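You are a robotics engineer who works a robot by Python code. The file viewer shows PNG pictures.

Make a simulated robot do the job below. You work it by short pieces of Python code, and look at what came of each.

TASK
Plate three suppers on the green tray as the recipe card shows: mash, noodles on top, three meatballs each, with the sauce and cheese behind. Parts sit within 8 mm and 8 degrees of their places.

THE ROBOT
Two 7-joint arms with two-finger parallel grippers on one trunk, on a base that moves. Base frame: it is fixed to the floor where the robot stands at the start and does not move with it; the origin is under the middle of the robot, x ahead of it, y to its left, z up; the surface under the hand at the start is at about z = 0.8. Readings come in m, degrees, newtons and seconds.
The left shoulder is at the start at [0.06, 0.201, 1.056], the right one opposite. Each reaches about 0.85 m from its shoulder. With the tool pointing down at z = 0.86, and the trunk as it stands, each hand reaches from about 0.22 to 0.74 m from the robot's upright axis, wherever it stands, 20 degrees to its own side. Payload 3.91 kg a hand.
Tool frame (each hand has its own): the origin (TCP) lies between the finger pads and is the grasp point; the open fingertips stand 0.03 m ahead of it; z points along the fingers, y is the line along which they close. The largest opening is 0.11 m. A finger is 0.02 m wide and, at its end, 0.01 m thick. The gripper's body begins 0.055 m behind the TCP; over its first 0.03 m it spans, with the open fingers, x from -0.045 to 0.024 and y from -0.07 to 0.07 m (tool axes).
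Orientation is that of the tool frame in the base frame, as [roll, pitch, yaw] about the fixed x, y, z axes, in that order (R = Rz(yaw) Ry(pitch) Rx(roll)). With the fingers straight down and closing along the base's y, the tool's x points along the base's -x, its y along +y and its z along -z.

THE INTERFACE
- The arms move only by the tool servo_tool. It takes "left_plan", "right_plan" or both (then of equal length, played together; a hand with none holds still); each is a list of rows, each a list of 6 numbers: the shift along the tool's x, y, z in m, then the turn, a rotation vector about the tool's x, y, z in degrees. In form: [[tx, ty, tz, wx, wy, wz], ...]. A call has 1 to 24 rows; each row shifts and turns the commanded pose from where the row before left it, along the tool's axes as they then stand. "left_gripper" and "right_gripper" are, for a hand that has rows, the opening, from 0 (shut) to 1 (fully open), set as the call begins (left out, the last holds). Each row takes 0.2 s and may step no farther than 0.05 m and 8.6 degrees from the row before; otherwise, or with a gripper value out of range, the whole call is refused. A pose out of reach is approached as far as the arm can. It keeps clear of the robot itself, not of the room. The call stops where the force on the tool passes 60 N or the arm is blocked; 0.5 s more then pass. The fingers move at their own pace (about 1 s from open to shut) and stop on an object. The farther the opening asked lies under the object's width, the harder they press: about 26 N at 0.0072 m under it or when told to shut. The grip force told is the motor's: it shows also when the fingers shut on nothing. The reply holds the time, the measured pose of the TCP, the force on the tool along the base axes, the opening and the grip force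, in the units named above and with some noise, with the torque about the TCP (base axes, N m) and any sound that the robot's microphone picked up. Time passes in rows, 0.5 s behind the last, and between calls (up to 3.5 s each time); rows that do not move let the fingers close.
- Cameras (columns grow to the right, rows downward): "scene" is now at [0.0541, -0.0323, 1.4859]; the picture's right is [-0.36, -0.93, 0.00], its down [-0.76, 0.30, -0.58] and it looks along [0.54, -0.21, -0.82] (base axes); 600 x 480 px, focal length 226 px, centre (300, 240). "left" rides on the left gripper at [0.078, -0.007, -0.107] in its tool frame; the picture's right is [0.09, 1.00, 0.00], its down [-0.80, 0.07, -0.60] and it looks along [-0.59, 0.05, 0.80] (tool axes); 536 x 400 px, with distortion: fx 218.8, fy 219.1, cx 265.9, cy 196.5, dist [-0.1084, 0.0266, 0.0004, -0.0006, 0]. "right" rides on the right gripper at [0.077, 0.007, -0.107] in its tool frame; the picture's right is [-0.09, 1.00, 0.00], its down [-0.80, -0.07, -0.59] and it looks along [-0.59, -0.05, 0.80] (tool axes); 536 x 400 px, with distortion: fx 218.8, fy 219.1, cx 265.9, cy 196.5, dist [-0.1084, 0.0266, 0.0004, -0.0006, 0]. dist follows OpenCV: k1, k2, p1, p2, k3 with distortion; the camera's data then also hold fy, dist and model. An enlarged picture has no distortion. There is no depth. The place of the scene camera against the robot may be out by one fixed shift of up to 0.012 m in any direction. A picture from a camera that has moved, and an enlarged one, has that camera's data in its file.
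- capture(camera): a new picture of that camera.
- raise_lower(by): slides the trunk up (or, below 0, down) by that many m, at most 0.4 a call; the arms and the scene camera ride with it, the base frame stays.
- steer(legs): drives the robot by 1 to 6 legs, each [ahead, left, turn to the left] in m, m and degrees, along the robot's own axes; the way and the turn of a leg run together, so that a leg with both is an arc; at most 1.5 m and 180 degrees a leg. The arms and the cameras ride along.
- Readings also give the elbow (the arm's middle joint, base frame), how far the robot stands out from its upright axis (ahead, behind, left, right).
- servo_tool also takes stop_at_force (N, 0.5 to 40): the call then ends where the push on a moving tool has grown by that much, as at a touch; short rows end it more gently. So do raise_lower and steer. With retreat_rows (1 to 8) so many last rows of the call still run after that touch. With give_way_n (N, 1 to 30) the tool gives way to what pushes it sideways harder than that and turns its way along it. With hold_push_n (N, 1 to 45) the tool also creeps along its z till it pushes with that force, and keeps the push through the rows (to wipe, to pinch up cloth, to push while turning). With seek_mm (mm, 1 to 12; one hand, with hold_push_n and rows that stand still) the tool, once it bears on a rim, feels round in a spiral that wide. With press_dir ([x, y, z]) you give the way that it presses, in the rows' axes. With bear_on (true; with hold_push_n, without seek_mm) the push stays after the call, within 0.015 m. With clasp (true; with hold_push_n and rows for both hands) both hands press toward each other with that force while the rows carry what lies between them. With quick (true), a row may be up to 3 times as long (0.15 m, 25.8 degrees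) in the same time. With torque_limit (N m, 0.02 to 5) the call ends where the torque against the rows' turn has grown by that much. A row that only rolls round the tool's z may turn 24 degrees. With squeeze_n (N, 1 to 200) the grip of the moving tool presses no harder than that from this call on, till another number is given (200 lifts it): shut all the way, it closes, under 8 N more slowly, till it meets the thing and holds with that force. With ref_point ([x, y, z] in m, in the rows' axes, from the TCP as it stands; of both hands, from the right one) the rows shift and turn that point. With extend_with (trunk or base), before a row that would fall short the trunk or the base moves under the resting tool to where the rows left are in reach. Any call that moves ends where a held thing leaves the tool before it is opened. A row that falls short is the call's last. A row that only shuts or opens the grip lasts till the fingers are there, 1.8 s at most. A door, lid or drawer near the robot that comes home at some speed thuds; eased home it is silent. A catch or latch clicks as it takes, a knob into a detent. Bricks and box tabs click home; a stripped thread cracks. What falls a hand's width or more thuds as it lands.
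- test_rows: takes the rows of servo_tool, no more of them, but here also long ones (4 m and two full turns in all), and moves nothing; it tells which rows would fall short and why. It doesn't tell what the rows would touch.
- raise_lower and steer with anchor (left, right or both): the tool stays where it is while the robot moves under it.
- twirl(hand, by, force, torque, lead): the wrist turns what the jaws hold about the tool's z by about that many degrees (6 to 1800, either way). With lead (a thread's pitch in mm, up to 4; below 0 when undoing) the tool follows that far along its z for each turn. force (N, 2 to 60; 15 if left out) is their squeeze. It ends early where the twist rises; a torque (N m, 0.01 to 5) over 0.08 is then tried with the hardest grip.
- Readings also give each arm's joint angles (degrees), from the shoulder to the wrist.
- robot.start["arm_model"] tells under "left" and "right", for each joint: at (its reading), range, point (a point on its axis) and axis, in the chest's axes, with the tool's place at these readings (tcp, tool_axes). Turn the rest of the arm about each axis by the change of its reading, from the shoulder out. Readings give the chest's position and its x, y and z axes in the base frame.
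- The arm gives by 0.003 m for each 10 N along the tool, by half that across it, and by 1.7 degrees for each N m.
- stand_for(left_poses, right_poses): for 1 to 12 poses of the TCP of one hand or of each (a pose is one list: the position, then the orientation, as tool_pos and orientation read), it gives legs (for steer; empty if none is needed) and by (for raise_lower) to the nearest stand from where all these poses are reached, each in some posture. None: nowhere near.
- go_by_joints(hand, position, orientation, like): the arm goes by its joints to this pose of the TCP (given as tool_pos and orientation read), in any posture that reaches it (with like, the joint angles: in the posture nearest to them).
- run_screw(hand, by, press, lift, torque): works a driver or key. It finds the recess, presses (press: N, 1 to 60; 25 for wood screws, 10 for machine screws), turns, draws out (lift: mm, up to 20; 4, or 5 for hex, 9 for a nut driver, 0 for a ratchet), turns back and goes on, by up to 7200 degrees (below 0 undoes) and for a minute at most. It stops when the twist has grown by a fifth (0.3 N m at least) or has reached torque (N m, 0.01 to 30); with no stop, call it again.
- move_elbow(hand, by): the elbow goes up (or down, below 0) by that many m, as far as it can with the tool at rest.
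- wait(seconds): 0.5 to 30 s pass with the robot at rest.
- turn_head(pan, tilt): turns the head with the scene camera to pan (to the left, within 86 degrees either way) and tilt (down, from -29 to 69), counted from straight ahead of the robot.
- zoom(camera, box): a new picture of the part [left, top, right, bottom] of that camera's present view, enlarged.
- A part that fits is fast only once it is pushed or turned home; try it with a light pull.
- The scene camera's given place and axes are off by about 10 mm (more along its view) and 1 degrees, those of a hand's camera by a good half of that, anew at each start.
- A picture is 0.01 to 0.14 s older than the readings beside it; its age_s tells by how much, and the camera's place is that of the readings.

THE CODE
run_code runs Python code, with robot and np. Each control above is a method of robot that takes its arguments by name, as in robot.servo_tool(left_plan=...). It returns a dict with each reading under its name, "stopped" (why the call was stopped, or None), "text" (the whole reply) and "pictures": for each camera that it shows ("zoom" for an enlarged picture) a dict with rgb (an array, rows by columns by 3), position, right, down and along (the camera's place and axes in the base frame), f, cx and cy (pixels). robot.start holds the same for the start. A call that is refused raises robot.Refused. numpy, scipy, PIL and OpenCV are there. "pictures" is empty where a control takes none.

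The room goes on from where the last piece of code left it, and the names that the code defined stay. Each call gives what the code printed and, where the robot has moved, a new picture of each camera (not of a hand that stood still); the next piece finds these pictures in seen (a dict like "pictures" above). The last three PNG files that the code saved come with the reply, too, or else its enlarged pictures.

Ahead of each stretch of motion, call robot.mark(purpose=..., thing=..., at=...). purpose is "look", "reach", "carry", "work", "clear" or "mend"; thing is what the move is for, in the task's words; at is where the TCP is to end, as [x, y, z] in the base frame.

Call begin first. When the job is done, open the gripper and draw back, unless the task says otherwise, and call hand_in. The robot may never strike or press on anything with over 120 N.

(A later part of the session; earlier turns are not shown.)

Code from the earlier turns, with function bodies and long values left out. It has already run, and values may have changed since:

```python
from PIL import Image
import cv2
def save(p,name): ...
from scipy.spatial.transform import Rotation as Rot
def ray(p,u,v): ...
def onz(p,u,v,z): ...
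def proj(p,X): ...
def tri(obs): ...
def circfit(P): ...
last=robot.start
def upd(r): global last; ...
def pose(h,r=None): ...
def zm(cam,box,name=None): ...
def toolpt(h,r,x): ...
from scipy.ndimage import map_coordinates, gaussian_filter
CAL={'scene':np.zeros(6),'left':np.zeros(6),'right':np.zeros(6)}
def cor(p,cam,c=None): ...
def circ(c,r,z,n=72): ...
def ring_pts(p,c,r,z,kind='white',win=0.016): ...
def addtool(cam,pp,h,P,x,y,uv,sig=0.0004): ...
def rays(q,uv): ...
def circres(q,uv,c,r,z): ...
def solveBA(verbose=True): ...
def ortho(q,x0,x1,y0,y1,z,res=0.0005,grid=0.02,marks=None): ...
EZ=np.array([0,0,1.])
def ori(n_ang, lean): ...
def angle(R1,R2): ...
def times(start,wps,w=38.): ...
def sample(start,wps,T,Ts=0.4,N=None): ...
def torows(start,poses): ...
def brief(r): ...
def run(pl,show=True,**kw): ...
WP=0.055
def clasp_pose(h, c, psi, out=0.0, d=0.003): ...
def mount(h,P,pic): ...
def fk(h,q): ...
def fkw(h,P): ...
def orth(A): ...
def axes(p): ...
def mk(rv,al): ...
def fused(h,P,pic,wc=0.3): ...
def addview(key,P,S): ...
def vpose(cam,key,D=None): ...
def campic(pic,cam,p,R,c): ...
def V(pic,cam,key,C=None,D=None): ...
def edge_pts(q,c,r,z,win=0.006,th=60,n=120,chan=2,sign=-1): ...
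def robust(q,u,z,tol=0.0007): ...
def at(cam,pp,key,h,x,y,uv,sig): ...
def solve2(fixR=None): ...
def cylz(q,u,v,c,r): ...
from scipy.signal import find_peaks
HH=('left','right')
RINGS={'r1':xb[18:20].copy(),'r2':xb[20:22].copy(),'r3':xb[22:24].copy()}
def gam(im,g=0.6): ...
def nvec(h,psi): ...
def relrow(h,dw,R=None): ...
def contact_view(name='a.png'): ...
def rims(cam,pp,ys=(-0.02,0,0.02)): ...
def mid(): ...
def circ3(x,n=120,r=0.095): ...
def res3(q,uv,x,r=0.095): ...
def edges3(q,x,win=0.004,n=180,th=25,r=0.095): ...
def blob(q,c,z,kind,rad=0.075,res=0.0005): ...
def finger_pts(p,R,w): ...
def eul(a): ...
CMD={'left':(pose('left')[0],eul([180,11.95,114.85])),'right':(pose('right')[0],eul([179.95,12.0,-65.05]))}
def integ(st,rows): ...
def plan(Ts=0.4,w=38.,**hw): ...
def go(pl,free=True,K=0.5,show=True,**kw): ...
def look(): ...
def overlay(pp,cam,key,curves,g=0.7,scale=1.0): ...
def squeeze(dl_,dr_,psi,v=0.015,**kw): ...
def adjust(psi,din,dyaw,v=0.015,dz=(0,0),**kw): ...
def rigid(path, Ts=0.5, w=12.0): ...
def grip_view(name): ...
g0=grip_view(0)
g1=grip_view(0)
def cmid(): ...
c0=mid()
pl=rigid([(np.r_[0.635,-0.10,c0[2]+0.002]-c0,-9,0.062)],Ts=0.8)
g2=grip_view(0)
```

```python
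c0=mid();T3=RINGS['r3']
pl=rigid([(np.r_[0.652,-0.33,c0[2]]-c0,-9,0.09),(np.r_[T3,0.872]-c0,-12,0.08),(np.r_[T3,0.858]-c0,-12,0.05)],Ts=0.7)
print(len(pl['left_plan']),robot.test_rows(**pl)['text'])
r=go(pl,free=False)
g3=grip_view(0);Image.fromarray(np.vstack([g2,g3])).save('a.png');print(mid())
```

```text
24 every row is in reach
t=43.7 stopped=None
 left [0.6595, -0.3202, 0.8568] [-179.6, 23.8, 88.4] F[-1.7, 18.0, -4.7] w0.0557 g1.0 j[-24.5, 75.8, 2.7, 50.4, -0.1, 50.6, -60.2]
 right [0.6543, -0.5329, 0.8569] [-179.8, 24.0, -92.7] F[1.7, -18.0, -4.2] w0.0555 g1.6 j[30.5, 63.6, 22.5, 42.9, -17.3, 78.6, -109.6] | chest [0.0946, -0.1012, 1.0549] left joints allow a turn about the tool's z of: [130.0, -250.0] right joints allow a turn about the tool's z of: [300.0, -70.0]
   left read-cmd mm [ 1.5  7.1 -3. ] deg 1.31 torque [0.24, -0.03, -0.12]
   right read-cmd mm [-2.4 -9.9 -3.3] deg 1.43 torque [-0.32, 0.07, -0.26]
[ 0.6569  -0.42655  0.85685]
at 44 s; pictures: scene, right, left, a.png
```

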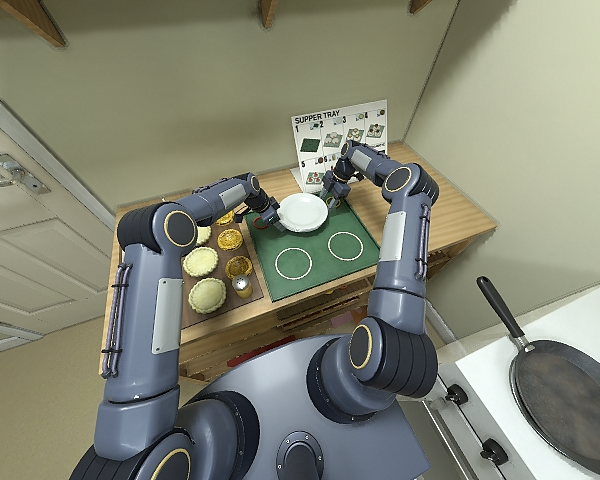

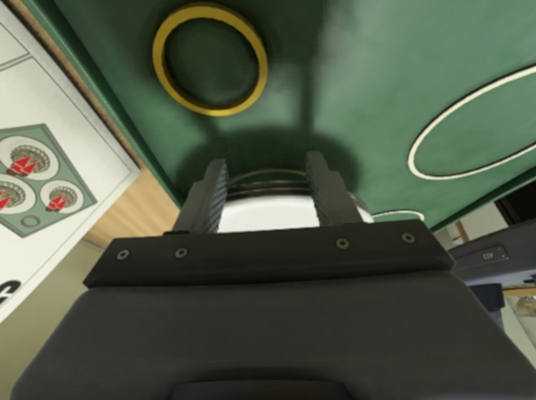

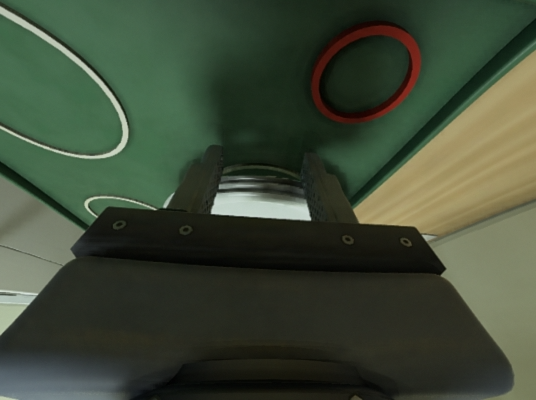

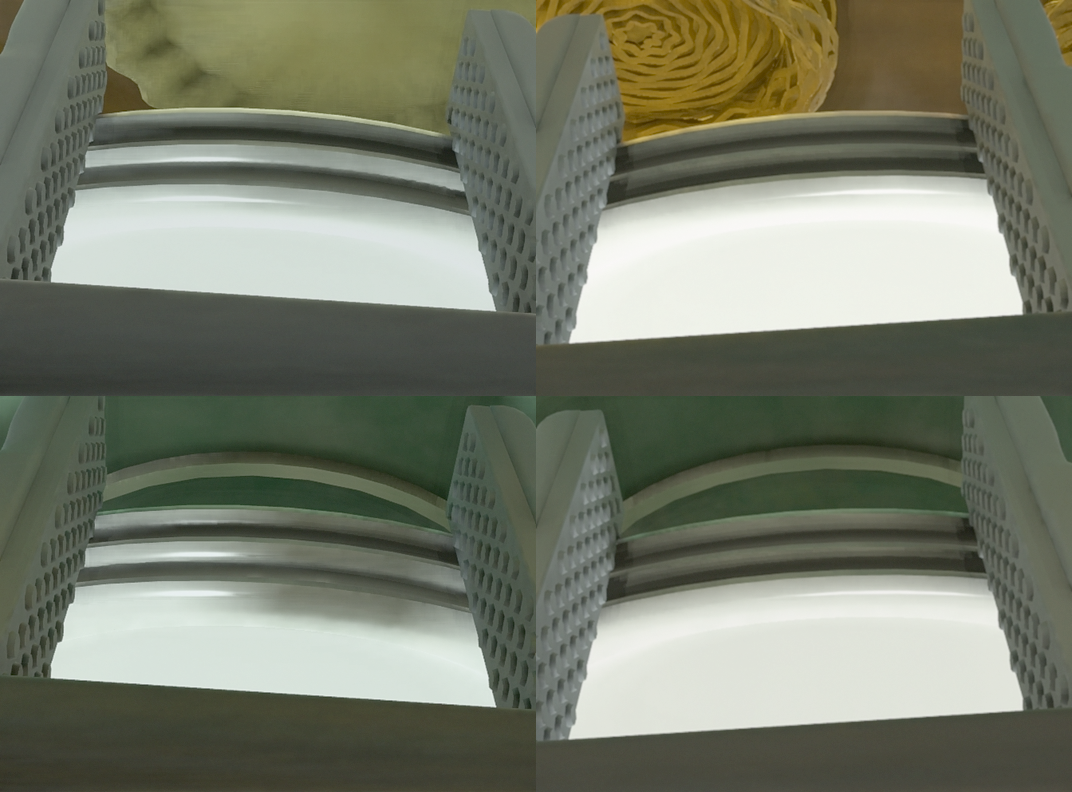

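```python
k=look()
ZL=zm('left',[210,155,310,205]);ZR=zm('right',[220,160,320,210])
m=mid();zb=0.8286+(m[2]-0.8435)
cv=[circ(T3,0.0578,0.8072,240),circ(m,0.095,zb,240),circ(T3,0.0618,0.8072,240)]
Image.fromarray(np.vstack([overlay(ZL,'left',k,cv,0.5,1.6)[60:520],overlay(ZR,'right',k,cv,0.5,1.6)[60:520]])).save('a.png')
cv=[circ(RINGS['r1'],0.0596,0.8072,60),circ(RINGS['r2'],0.0596,0.8072,60),circ(m,0.095,zb+0.012,90)]
Image.fromarray(overlay(zm('scene',[245,175,385,295]),'scene',k,cv,1,1.5)).save('b.png')
```

```text
at 44 s; pictures: a.png, b.png
```

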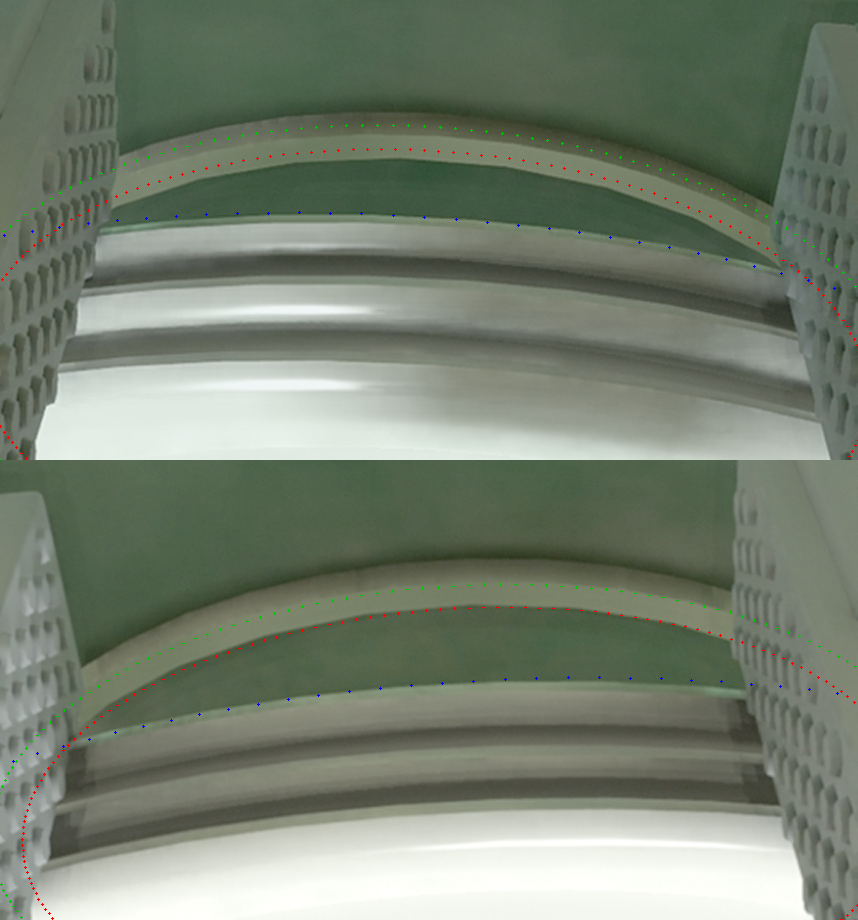

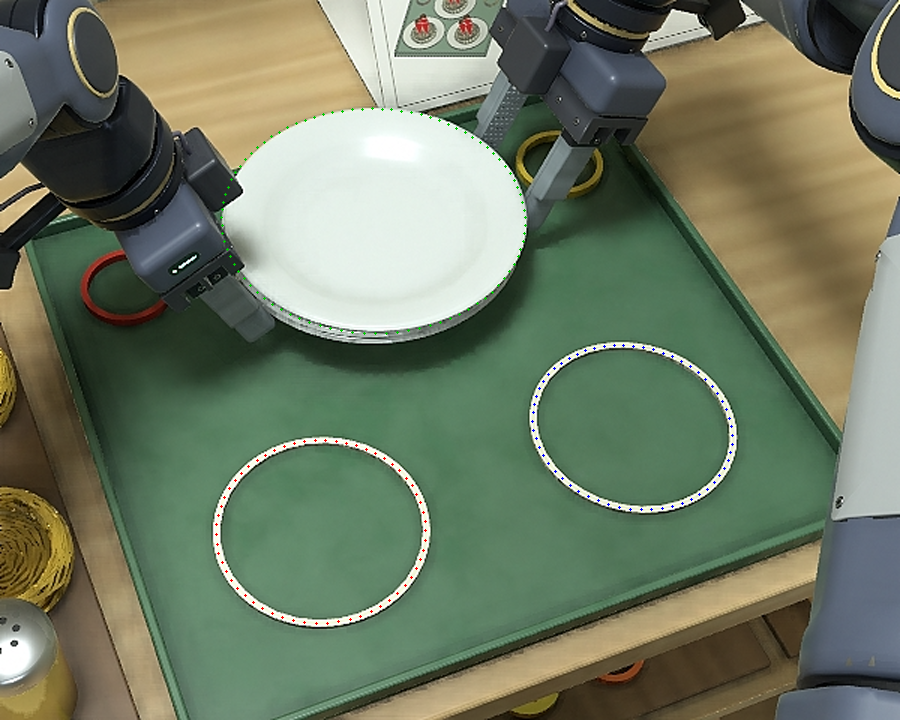

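```python
r=go(rigid([([0.0005,0,-0.0165],0,0.02)],Ts=0.4),free=False)
print(mid())
```

```text
t=45.4 stopped=None
 left [0.6602, -0.3201, 0.8399] [-179.5, 23.8, 88.6] F[-0.9, 17.0, -3.6] w0.0557 g0.8 j[-24.0, 77.4, 2.7, 50.3, -0.1, 49.0, -60.4]
 right [0.6558, -0.5342, 0.8414] [-180.0, 23.9, -92.4] F[0.7, -17.8, -3.6] w0.0555 g1.7 j[30.6, 65.5, 22.3, 41.7, -17.6, 77.9, -110.4] | chest [0.0945, -0.1012, 1.055] left joints allow a turn about the tool's z of: [130.0, -250.0] right joints allow a turn about the tool's z of: [300.0, -70.0]
   left read-cmd mm [ 1.7  7.2 -3.4] deg 1.34 torque [0.27, 0.0, -0.04]
   right read-cmd mm [ -1.4 -11.2  -2.3] deg 1.26 torque [-0.36, -0.01, -0.21]
[ 0.658   -0.42715  0.84065]
at 45 s; pictures: scene, right, left
```

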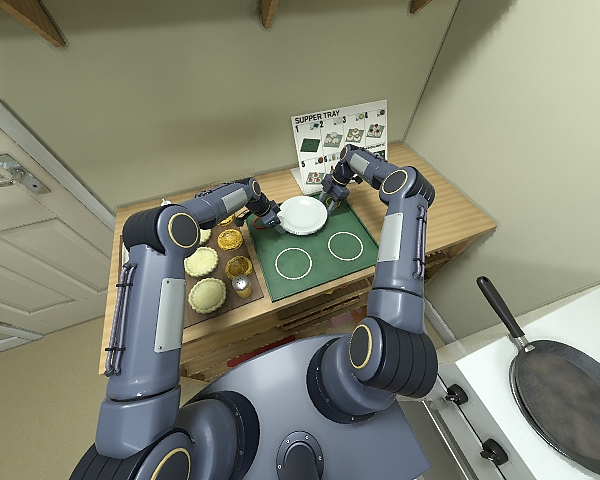

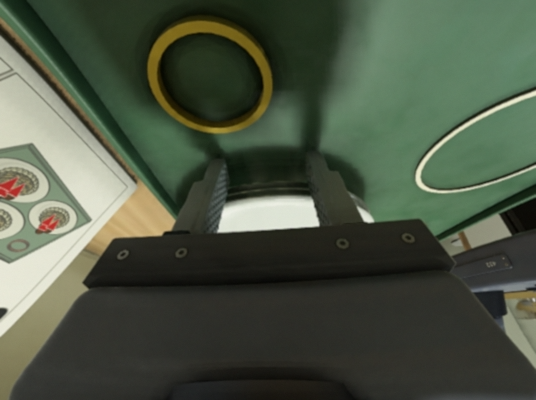

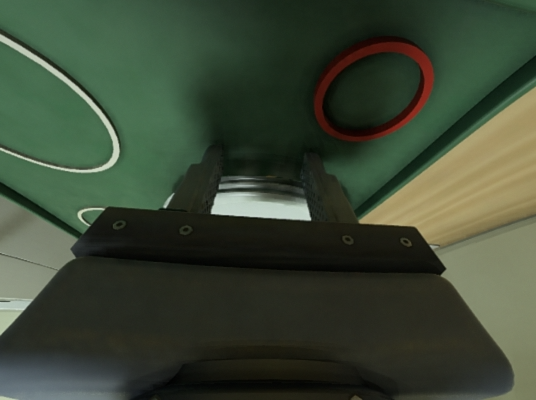

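```python
r=go(rigid([([0,0.0005,-0.0035],0,0.012)],Ts=0.2),free=False)
print(mid())
```

```text
t=46.2 stopped=None
 left [0.66, -0.3203, 0.8397] [-179.8, 24.0, 88.5] F[-0.8, 16.2, 0.5] w0.056 g1.4 j[-23.9, 77.5, 2.8, 50.4, -0.1, 48.6, -60.7]
 right [0.6554, -0.5348, 0.8408] [-179.8, 24.0, -92.2] F[0.1, -16.7, -2.2] w0.0555 g1.3 j[30.7, 65.9, 22.3, 41.4, -17.6, 77.8, -110.8] | chest [0.093, -0.1017, 1.0543] left joints allow a turn about the tool's z of: [130.0, -250.0] right joints allow a turn about the tool's z of: [300.0, -70.0]
   left read-cmd mm [ 1.5  6.5 -0.1] deg 1.08 torque [0.2, -0.01, -0.1]
   right read-cmd mm [ -1.8 -12.3   0.6] deg 1.12 torque [-0.25, -0.05, -0.1]
[ 0.6577  -0.42755  0.84025]
at 46 s; pictures: scene
```

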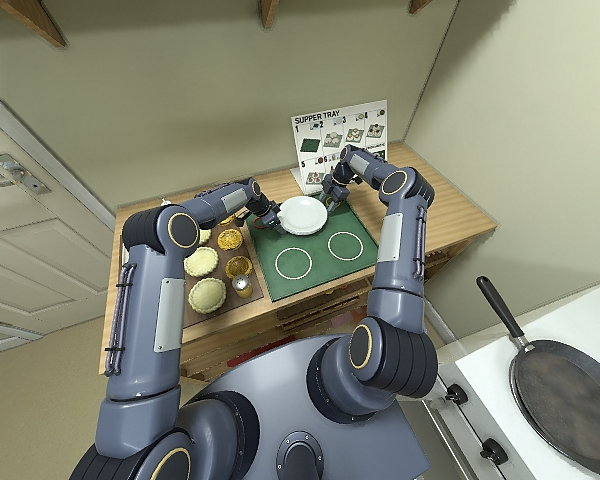

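```python
k=look()
def rimfit(cam,pp,ys=(-0.02,-0.01,0,0.01,0.02),lean=25.,hi=0.012,lo=-0.035):
    # where the sight lines over the rim edges cross the level of the finger's inner tip corners (mm outward of those corners)
    q=campic(pp,cam,np.zeros(3),np.eye(3),CAL[cam]);g=gaussian_filter(pp['rgb'].astype(float).mean(2),0.8)
    l=np.radians(lean);xh=np.array([np.cos(l),0,-np.sin(l)])
    for y in ys:
        s_=np.arange(hi,lo,-0.0001);X=np.array([-0.01,y,0.03])+np.outer(s_,xh)
        uv=proj(q,X);v=np.gradient(map_coordinates(g,[uv[:,1],uv[:,0]],order=1));pk=find_peaks(np.abs(v),height=0.5,distance=6)[0]
        print(cam,y,[(float(round(s_[j]*1000,1)),float(round(v[j],1))) for j in pk])
cv=[circ([0.6577,-0.427],0.095,z_,240) for z_ in (0.825,0.831,0.837)]
Image.fromarray(np.vstack([overlay(zm('left',[210,160,310,210]),'left',k,cv,0.5,1.6)[60:520],overlay(zm('right',[220,165,320,215]),'right',k,cv,0.5,1.6)[60:520]])).save('a.png')
print([vpose(h,k)[0].round(4) for h in HH])
SC=np.array([0.6577,-0.427,0.837])
hw={}
for h,d in (('left',0.0125),('right',0.016)):
    p,R=CMD[h];n=nvec(h,0);p1=p+d*n
    t=clasp_pose(h,SC,0,out=0.004,d=0.003)
    hw[h]=[(p1,R,0.025),(p1+0.008*EZ+0.003*n,R,0.025),(*t,0.025)]
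    print(h,p1,t[0])
robot.mark(purpose="reach",thing="top plate",at=[float(a) for a in t[0]])
r=go(plan(Ts=0.2,**hw))
k=look()
Image.fromarray(np.vstack([overlay(zm('left',[210,145,310,195]),'left',k,cv,0.5,1.6)[20:560],overlay(zm('right',[220,150,320,200]),'right',k,cv,0.5,1.6)[20:560]])).save('b.png')
print([vpose(h,k)[0].round(4) for h in HH])
```

```text
[array([ 0.66  , -0.3204,  0.84  ]), array([ 0.6554, -0.534 ,  0.8407])]
left [ 0.65848427 -0.31428723  0.83980314] [ 0.6577     -0.31159356  0.85724413]
right [ 0.65719664 -0.53852537  0.84015314] [ 0.6577     -0.54240644  0.85724413]
t=48.9 stopped=None
 left [0.6571, -0.3101, 0.8588] [-179.8, 24.9, 90.2] F[0.3, 0.3, -0.3] w0.055 g0.0 j[-23.4, 73.2, 3.0, 55.5, 0.4, 46.7, -59.8]
 right [0.6574, -0.5433, 0.8566] [179.9, 25.3, -89.8] F[-0.2, -0.1, -1.1] w0.0548 g0.1 j[30.0, 67.2, 22.7, 35.0, -17.2, 84.4, -114.1] | chest [0.093, -0.1015, 1.0542] left joints allow a turn about the tool's z of: [130.0, -260.0] right joints allow a turn about the tool's z of: [300.0, -60.0]
   left read-cmd mm [-0.6  1.5  1.6] deg 0.24 torque [0.0, 0.0, -0.02]
   right read-cmd mm [-0.3 -0.9 -0.6] deg 0.4 torque [0.02, -0.01, -0.06]
[array([ 0.657 , -0.3103,  0.8587]), array([ 0.6571, -0.5428,  0.8567])]
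at 49 s; pictures: scene, right, left, a.png, b.png
```

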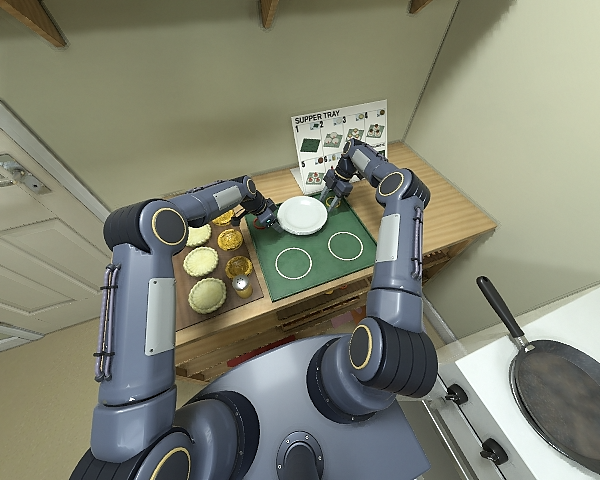

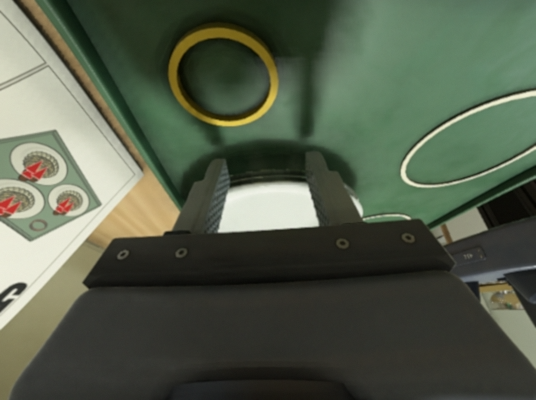

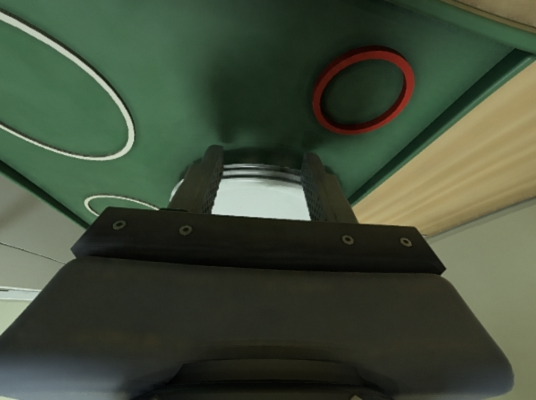

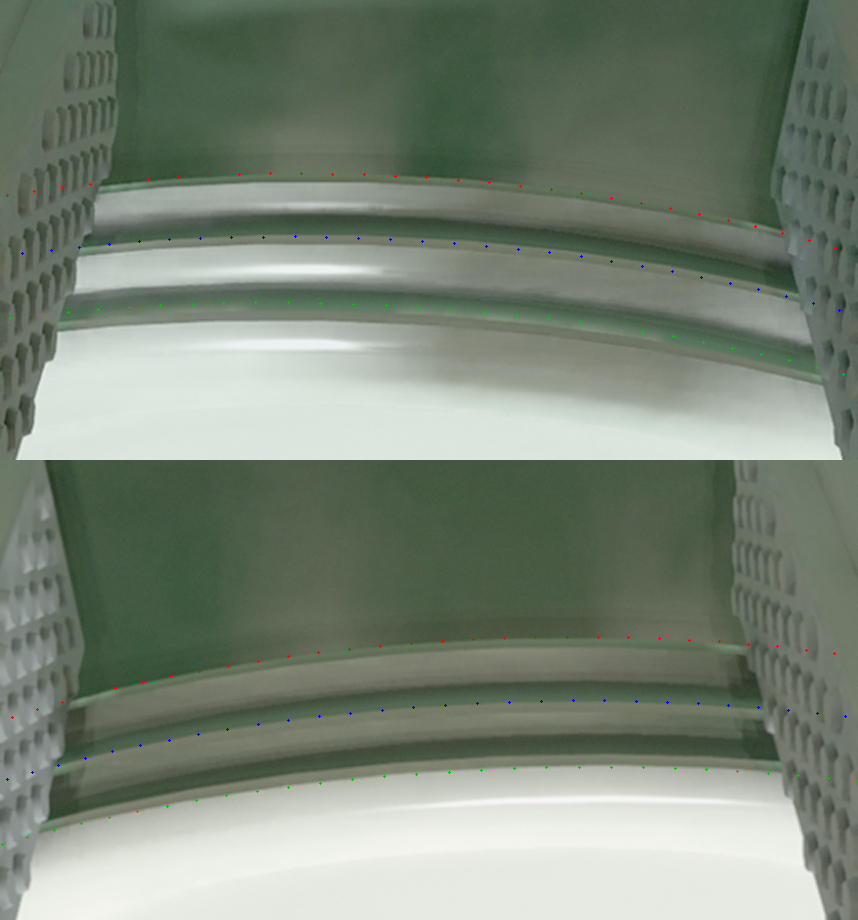

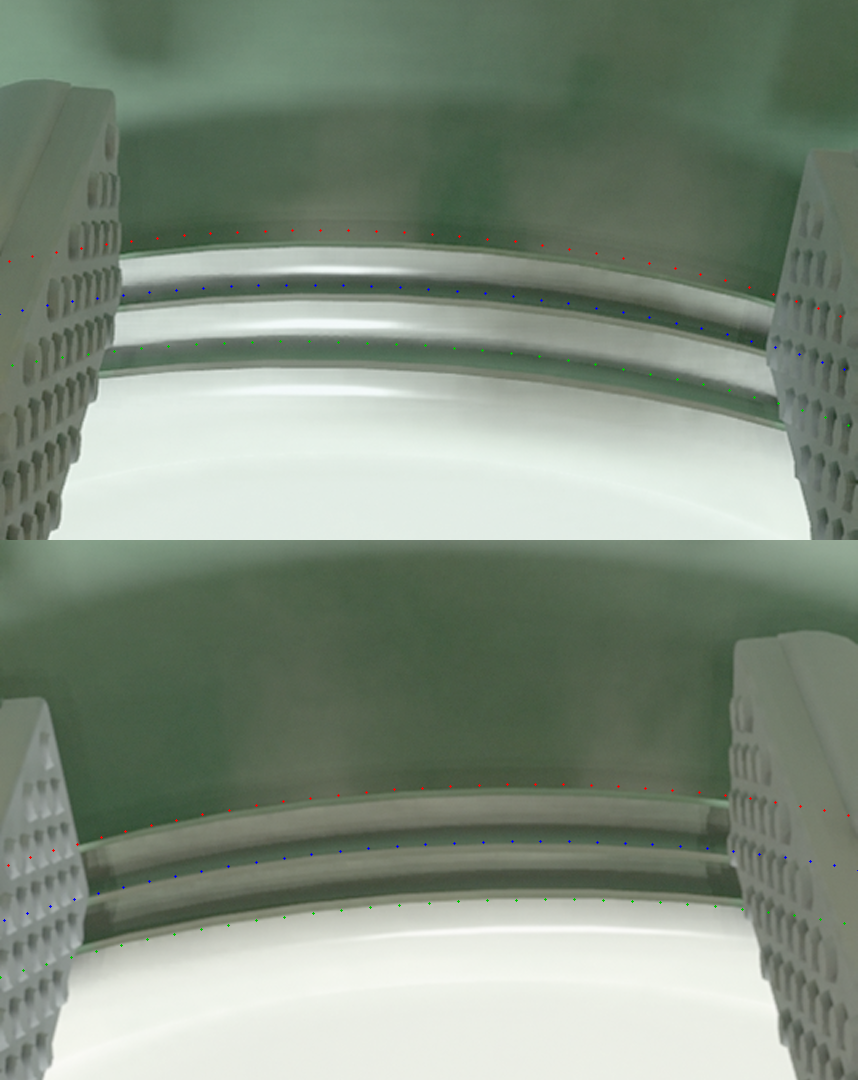

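```python
print(CMD['left'][0],CMD['right'][0])
hw={}
for h,gap,dz in (('left',0.006,-0.0008),('right',0.0034,0.0002)):
    p,R=CMD[h];n=nvec(h,0);hw[h]=[(p-gap*n+dz*EZ,R,gap/0.3),(p-(gap+0.0095)*n+dz*EZ,R,0.016)]
r=go(plan(Ts=0.2,**hw),free=False)
def grip_view2():
    return np.hstack([gam(zm('left',[205,150,315,210])['rgb'],0.55),gam(zm('right',[212,152,322,212])['rgb'],0.55)])
g0=grip_view2();Image.fromarray(cv2.resize(g0,None,fx=1.5,fy=1.5)).save('a.png')
```

```text
[ 0.6574     -0.31084678  0.85802206] [ 0.65755    -0.54285322  0.85692206]
t=50.3 stopped=None
 left [0.6585, -0.319, 0.8571] [-179.7, 23.9, 89.9] F[-2.5, 16.4, 0.6] w0.0551 g0.4 j[-24.5, 74.9, 2.5, 52.3, -0.1, 48.8, -58.6]
 right [0.6566, -0.5391, 0.8566] [-179.8, 23.8, -91.2] F[2.3, -16.8, 1.4] w0.0555 g0.6 j[30.0, 65.4, 22.3, 38.9, -17.5, 81.2, -111.7] | chest [0.0928, -0.1015, 1.0542] left joints allow a turn about the tool's z of: [130.0, -250.0] right joints allow a turn about the tool's z of: [300.0, -60.0]
   left read-cmd mm [ 1.1  7.3 -0.1] deg 1.12 torque [0.35, -0.01, -0.14]
   right read-cmd mm [-1.  -9.1 -0.5] deg 1.88 torque [-0.36, -0.09, -0.5]
at 50 s; pictures: scene, right, left, a.png
```

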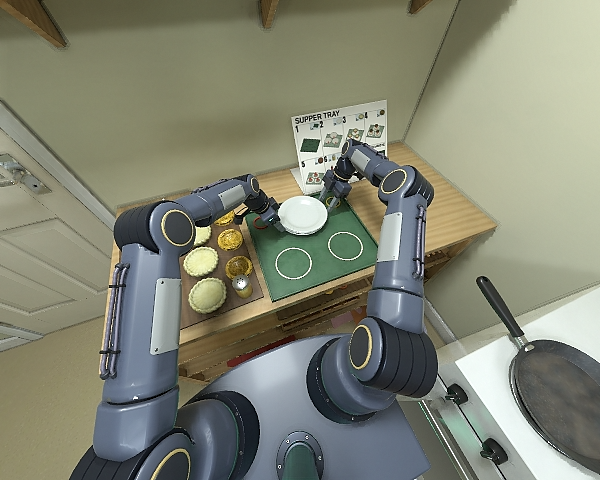

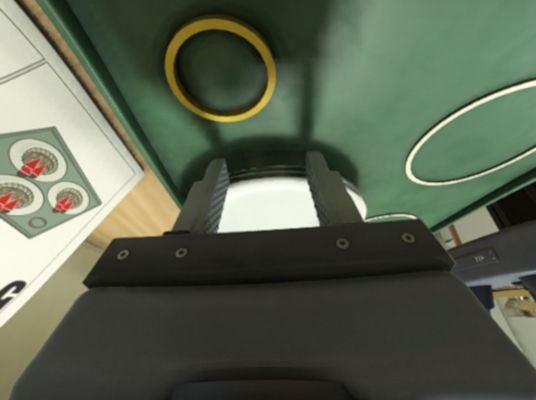

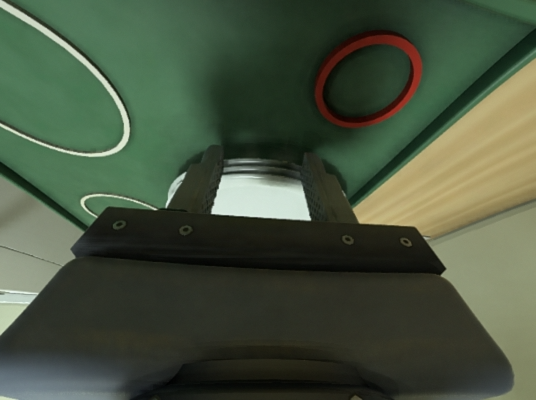

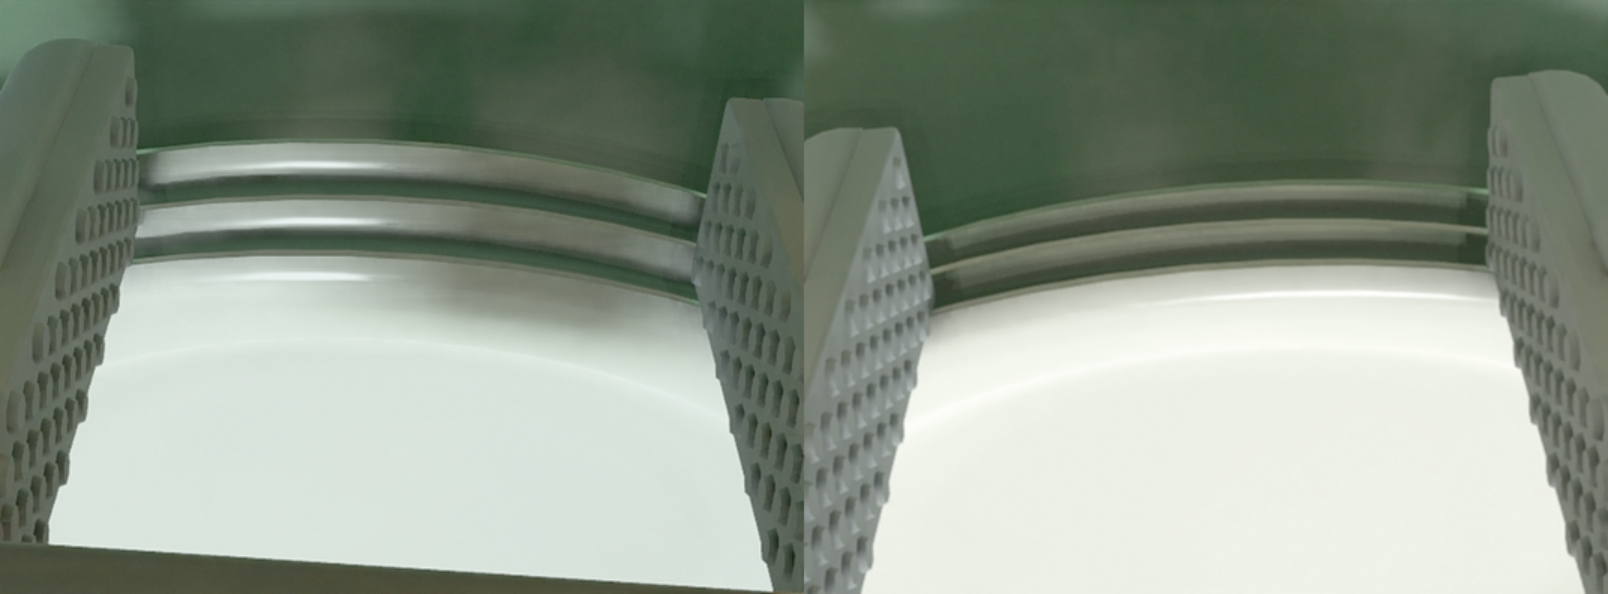

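```python
hw={}
for h,a in (('left',-0.3),('right',-1.8)):
    p,R=CMD[h];n=nvec(h,0);Q=Rot.from_euler('z',a,degrees=True).as_matrix()
    cp=p+R@np.array([-0.01,0,0.028]);p2=cp+Q@(p-cp)
    hw[h]=[(p+0.0115*n,R,0.025),(p2+0.0125*n+0.002*EZ,Q@R,0.008),(p2-0.0005*n+0.002*EZ,Q@R,0.018)]
robot.mark(purpose="mend",thing="top plate",at=[float(a) for a in hw['right'][-1][0]])
r=go(plan(Ts=0.2,**hw),free=False)
g1=grip_view2();Image.fromarray(cv2.resize(np.vstack([g0[60:300],g1[60:300]]),None,fx=1.5,fy=1.5)).save('a.png')
```

```text
t=52.4 stopped=None
 left [0.6585, -0.3185, 0.8584] [-179.7, 24.0, 89.4] F[-2.1, 17.8, 3.2] w0.0554 g0.4 j[-24.5, 74.9, 2.8, 52.0, -0.3, 49.2, -59.0]
 right [0.6552, -0.5376, 0.86] [180.0, 23.9, -92.2] F[1.1, -18.1, -0.6] w0.0549 g0.3 j[30.2, 64.6, 22.2, 40.3, -17.2, 80.3, -110.6] | chest [0.0928, -0.1016, 1.0542] left joints allow a turn about the tool's z of: [130.0, -250.0] right joints allow a turn about the tool's z of: [300.0, -70.0]
   left read-cmd mm [ 1.   8.3 -0.8] deg 1.1 torque [0.32, 0.07, -0.28]
   right read-cmd mm [-1.7 -8.2  0.9] deg 1.28 torque [-0.36, -0.06, -0.11]
at 52 s; pictures: scene, a.png
```

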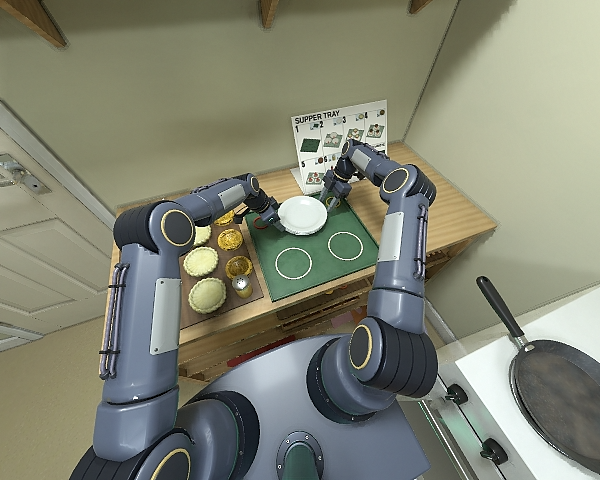

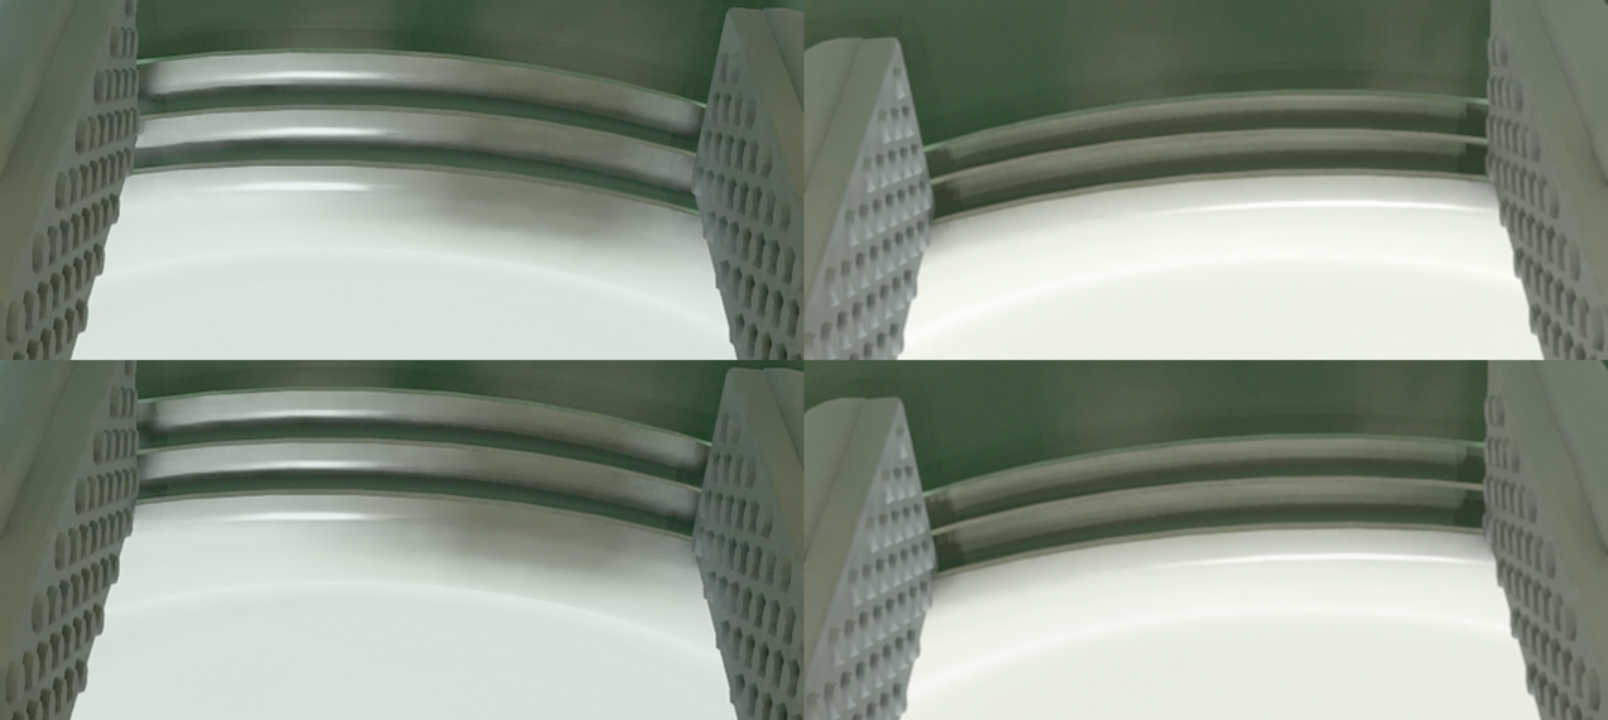

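```python
k=look()
def rimdepth(cam,lean=24.):
    pp=zm(cam,[205,150,315,210] if cam=='left' else [212,152,322,212])
    q=campic(pp,cam,np.zeros(3),np.eye(3),CAL[cam]);g=gaussian_filter(pp['rgb'].astype(float).mean(2),0.8)
    l=np.radians(lean);xh=np.array([np.cos(l),0,-np.sin(l)]);w2=last[cam+'_width']/2
    s_=np.arange(0.025,-0.014,-0.0001)
    for y in (-0.022,0,0.022):
        sag=np.sqrt(0.095**2-y*y)-np.sqrt(0.095**2-w2*w2)
        X=np.array([-0.01,y,0.03])+np.outer(s_+sag,xh)
        uv=proj(q,X);v=np.gradient(map_coordinates(g,[uv[:,1],uv[:,0]],order=1));pk=find_peaks(v,height=0.7,distance=8)[0]
        print(cam,y,[(float(round(s_[j]*1000,1)),float(round(v[j],1))) for j in pk])
rimdepth('left');rimdepth('right')
print([vpose(h,k)[0].round(4) for h in HH])
zm('scene',[262,190,342,245],'a.png');
```

```text
left -0.022 [(16.1, 6.7), (14.4, 1.9), (13.4, 0.8), (9.8, 0.8), (8.2, 10.6), (7.0, 1.4), (6.1, 0.8), (2.0, 0.7), (1.1, 5.2), (0.1, 11.9), (-3.2, 2.8), (-4.3, 2.0), (-5.6, 0.9)]
left 0 [(16.7, 6.8), (9.5, 5.2), (8.6, 5.5), (2.8, 0.8), (1.4, 5.1), (0.4, 4.2), (-2.2, 0.7), (-3.2, 0.9), (-4.0, 1.8), (-5.0, 1.0), (-5.8, 0.9), (-7.4, 0.8), (-8.8, 1.5), (-10.2, 1.1), (-11.5, 1.0), (-13.8, 0.8)]
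left 0.022 [(16.5, 5.0), (9.5, 5.9), (8.7, 1.3), (1.8, 4.9), (0.8, 2.3), (-3.0, 0.9), (-3.8, 1.1), (-6.8, 0.8), (-8.5, 1.9), (-10.0, 1.2), (-11.4, 0.9), (-12.7, 0.9)]
right -0.022 [(13.6, 5.7), (7.5, 7.4), (0.2, 5.7), (-0.9, 7.4), (-2.1, 1.4), (-3.1, 1.4), (-4.0, 1.3), (-5.4, 2.3), (-6.6, 1.7)]
right 0 [(14.4, 4.1), (8.0, 6.5), (7.0, 1.2), (0.3, 5.7), (-0.7, 9.0), (-2.3, 1.6), (-5.3, 6.6), (-7.0, 1.0)]
right 0.022 [(14.4, 3.0), (8.0, 6.4), (0.6, 4.7), (-0.5, 8.4), (-1.6, 1.6), (-5.1, 9.3), (-7.0, 1.2)]
[array([ 0.6583, -0.3189,  0.859 ]), array([ 0.6547, -0.5372,  0.8596])]
at 52 s; pictures: a.png
```

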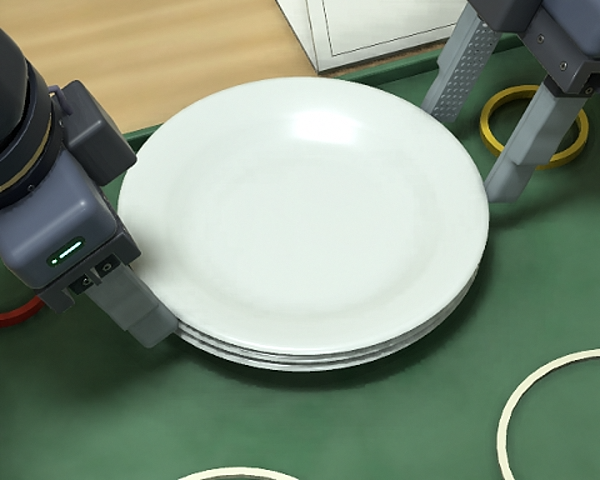

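```python
robot.mark(purpose="carry",thing="top plate",at=[float(a) for a in clasp_pose('right',[*RINGS['r1'],0.826],0,d=0.003)[0]])
r=go(rigid([([0,0,0.04],0,0.035)]),free=False)
rimdepth('left');rimdepth('right')
g2=grip_view2();Image.fromarray(cv2.resize(np.vstack([g1[60:300],g2[60:300]]),None,fx=1.5,fy=1.5)).save('a.png')
```

```text
t=54.5 stopped=None
 left [0.6577, -0.32, 0.8961] [-179.8, 23.7, 89.6] F[-0.6, 15.9, -1.0] w0.0554 g0.7 j[-25.8, 71.4, 2.7, 51.9, -0.5, 52.8, -57.3]
 right [0.6555, -0.538, 0.8978] [179.9, 24.0, -92.2] F[0.6, -16.0, -2.0] w0.0549 g0.2 j[29.0, 61.3, 22.5, 39.8, -16.7, 84.2, -109.4] | chest [0.0932, -0.1017, 1.0542] left joints allow a turn about the tool's z of: [130.0, -250.0] right joints allow a turn about the tool's z of: [300.0, -70.0]
   left read-cmd mm [ 0.2  6.8 -3.1] deg 1.29 torque [0.37, 0.02, -0.16]
   right read-cmd mm [-1.4 -8.6 -1.3] deg 1.17 torque [-0.36, -0.02, 0.07]
left -0.022 [(1.1, 3.4), (0.1, 6.6), (-3.0, 3.2), (-4.5, 1.8), (-5.6, 0.9)]
left 0 [(1.6, 9.4), (-1.2, 0.8), (-2.2, 1.0), (-3.7, 1.3), (-4.7, 1.0), (-5.8, 1.0), (-7.4, 1.0), (-8.8, 1.2), (-9.9, 1.2), (-12.1, 0.9), (-13.2, 0.7)]
left 0.022 [(1.8, 5.4), (-3.5, 1.1), (-5.7, 0.8), (-7.7, 1.5), (-8.5, 2.0), (-9.7, 1.3), (-11.5, 1.1), (-12.4, 1.0), (-13.5, 0.8)]
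right -0.022 [(0.0, 4.6), (-1.2, 5.7), (-3.4, 1.7), (-4.3, 1.3), (-5.7, 2.5), (-6.5, 1.9)]
right 0 [(0.3, 7.5), (-1.0, 6.3), (-2.6, 1.9), (-3.7, 1.1), (-5.3, 6.5), (-7.0, 0.8)]
right 0.022 [(0.8, 1.6), (-0.5, 5.7), (-1.8, 1.7), (-2.9, 1.6), (-5.1, 9.3), (-7.0, 1.1), (-9.9, 0.9)]
at 55 s; pictures: scene, right, left, a.png
```

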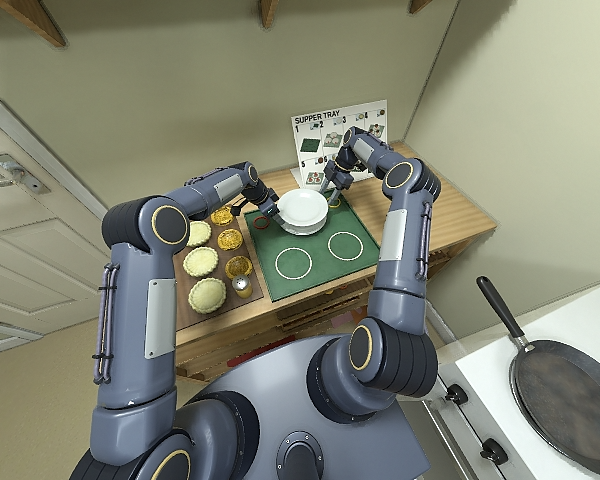

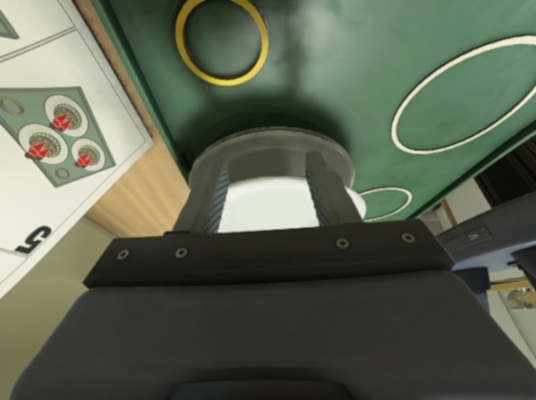

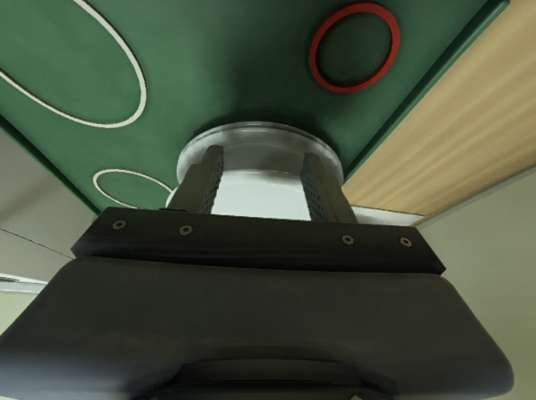

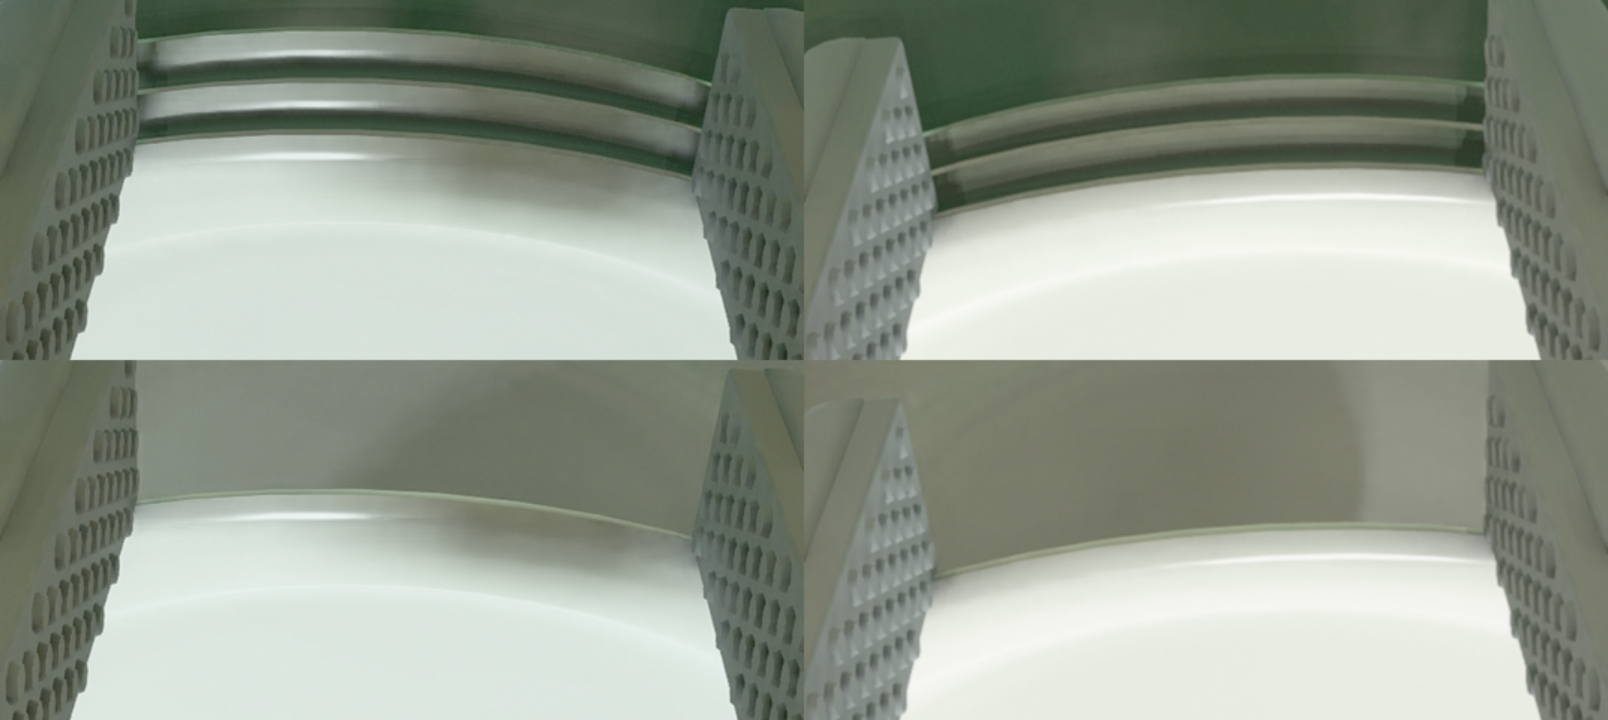

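```python
def box(x,y,z,n=(4,7,3)):
    return np.array([[a,b,c] for a in np.linspace(*x,n[0]) for b in np.linspace(*y,n[1]) for c in np.linspace(*z,n[2])])
def handpts(w):
    P=[box((-0.045,0.024),(-0.066,0.066),(-0.085,-0.055),(5,11,3)),box((-0.048,0.03),(-0.062,0.062),(-0.125,-0.085),(5,9,2)),box((0.06,0.115),(-0.028,0.028),(-0.15,-0.095),(4,4,4)),box((0.03,0.08),(-0.012,0.012),(-0.16,-0.13),(4,2,2))]
    for sg in (-1,1):
        P.append(box((-0.01,0.01),(sg*w/2,sg*(w/2+0.01)),(0.01,0.03),(3,2,3)));P.append(box((-0.01,0.01),(sg*w/2,sg*(w/2+0.016)),(-0.055,0.01),(3,2,7)))
    P.append(np.concatenate([circ((0,0),0.05,z_,12) for z_ in (-0.13,-0.17,-0.21)]))
    return np.concatenate(P)
def cyldist(P,c,r,ztop):
    dr=np.maximum(np.linalg.norm(P[:,:2]-np.array(c[:2]),axis=1)-r,0);dz=np.maximum(P[:,2]-ztop,0);return float(np.hypot(dr,dz).min())
SHK=np.array([0.4736,-0.1235])
for psi in (0,-15,-22,-28,-35):
    p,R=clasp_pose('left',[*RINGS['r1'],0.826],psi,out=0.005,d=0.002);print(psi,round(cyldist(handpts(WP)@R.T+p,SHK,0.025,0.888),4))
c0=mid();T1=RINGS['r1']
pl=rigid([(np.r_[T1,c0[2]]-c0,-25,0.05)],Ts=0.7,w=7)
print(len(pl['left_plan']),robot.test_rows(**pl)['text'])
r=go(pl,free=False)
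rimdepth('left');rimdepth('right');print(mid())
```

```text
0 0.0
-15 0.0
-22 0.0
-28 0.0156
-35 0.0331
24 every row is in reach
t=59.6 stopped=None
 left [0.5419, -0.2062, 0.8963] [179.9, 23.7, 64.8] F[6.5, 14.6, -1.9] w0.0554 g0.4 j[-15.6, 51.8, 9.6, 89.8, -3.6, 44.4, -82.3]
 right [0.4501, -0.4019, 0.8973] [-179.9, 24.4, -116.8] F[-6.4, -14.8, -1.4] w0.0549 g0.7 j[42.0, 23.4, 25.0, 118.6, -7.6, 33.3, -84.8] | chest [0.0915, -0.0992, 1.0565] left joints allow a turn about the tool's z of: [130.0, -300.0] right joints allow a turn about the tool's z of: [320.0, -140.0]
   left read-cmd mm [ 2.3  6.7 -2.9] deg 1.28 torque [0.4, -0.12, -0.17]
   right read-cmd mm [-3.3 -5.7 -1.8] deg 0.71 torque [-0.32, 0.07, 0.11]
left -0.022 [(1.0, 9.8), (0.1, 9.4), (-1.7, 2.2), (-3.0, 1.4), (-3.8, 1.7), (-5.1, 0.8)]
left 0 [(1.6, 18.5), (0.1, 0.7), (-3.2, 3.8), (-4.5, 1.2), (-5.5, 1.5), (-6.9, 1.1), (-8.2, 1.6), (-11.3, 1.0), (-13.0, 0.7)]
left 0.022 [(1.8, 10.3), (0.8, 4.1), (-0.6, 1.2), (-3.0, 1.3), (-4.2, 1.0), (-5.1, 1.0), (-6.6, 0.8), (-7.4, 0.9), (-8.6, 1.2), (-9.7, 0.8)]
right -0.022 [(-1.4, 6.2), (-2.8, 8.9), (-4.2, 1.3), (-5.7, 1.5), (-7.2, 1.8), (-11.7, 0.8)]
right 0 [(-1.3, 9.8), (-2.8, 9.5), (-3.9, 1.2), (-5.0, 1.3), (-6.9, 4.6)]
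right 0.022 [(-0.8, 6.8), (-2.4, 7.7), (-3.2, 1.6), (-4.5, 1.3), (-6.5, 4.7), (-8.7, 1.0)]
[ 0.496   -0.30405  0.8968 ]
at 60 s; pictures: scene, right, left, 215_zoom.png, 216_zoom.png
```

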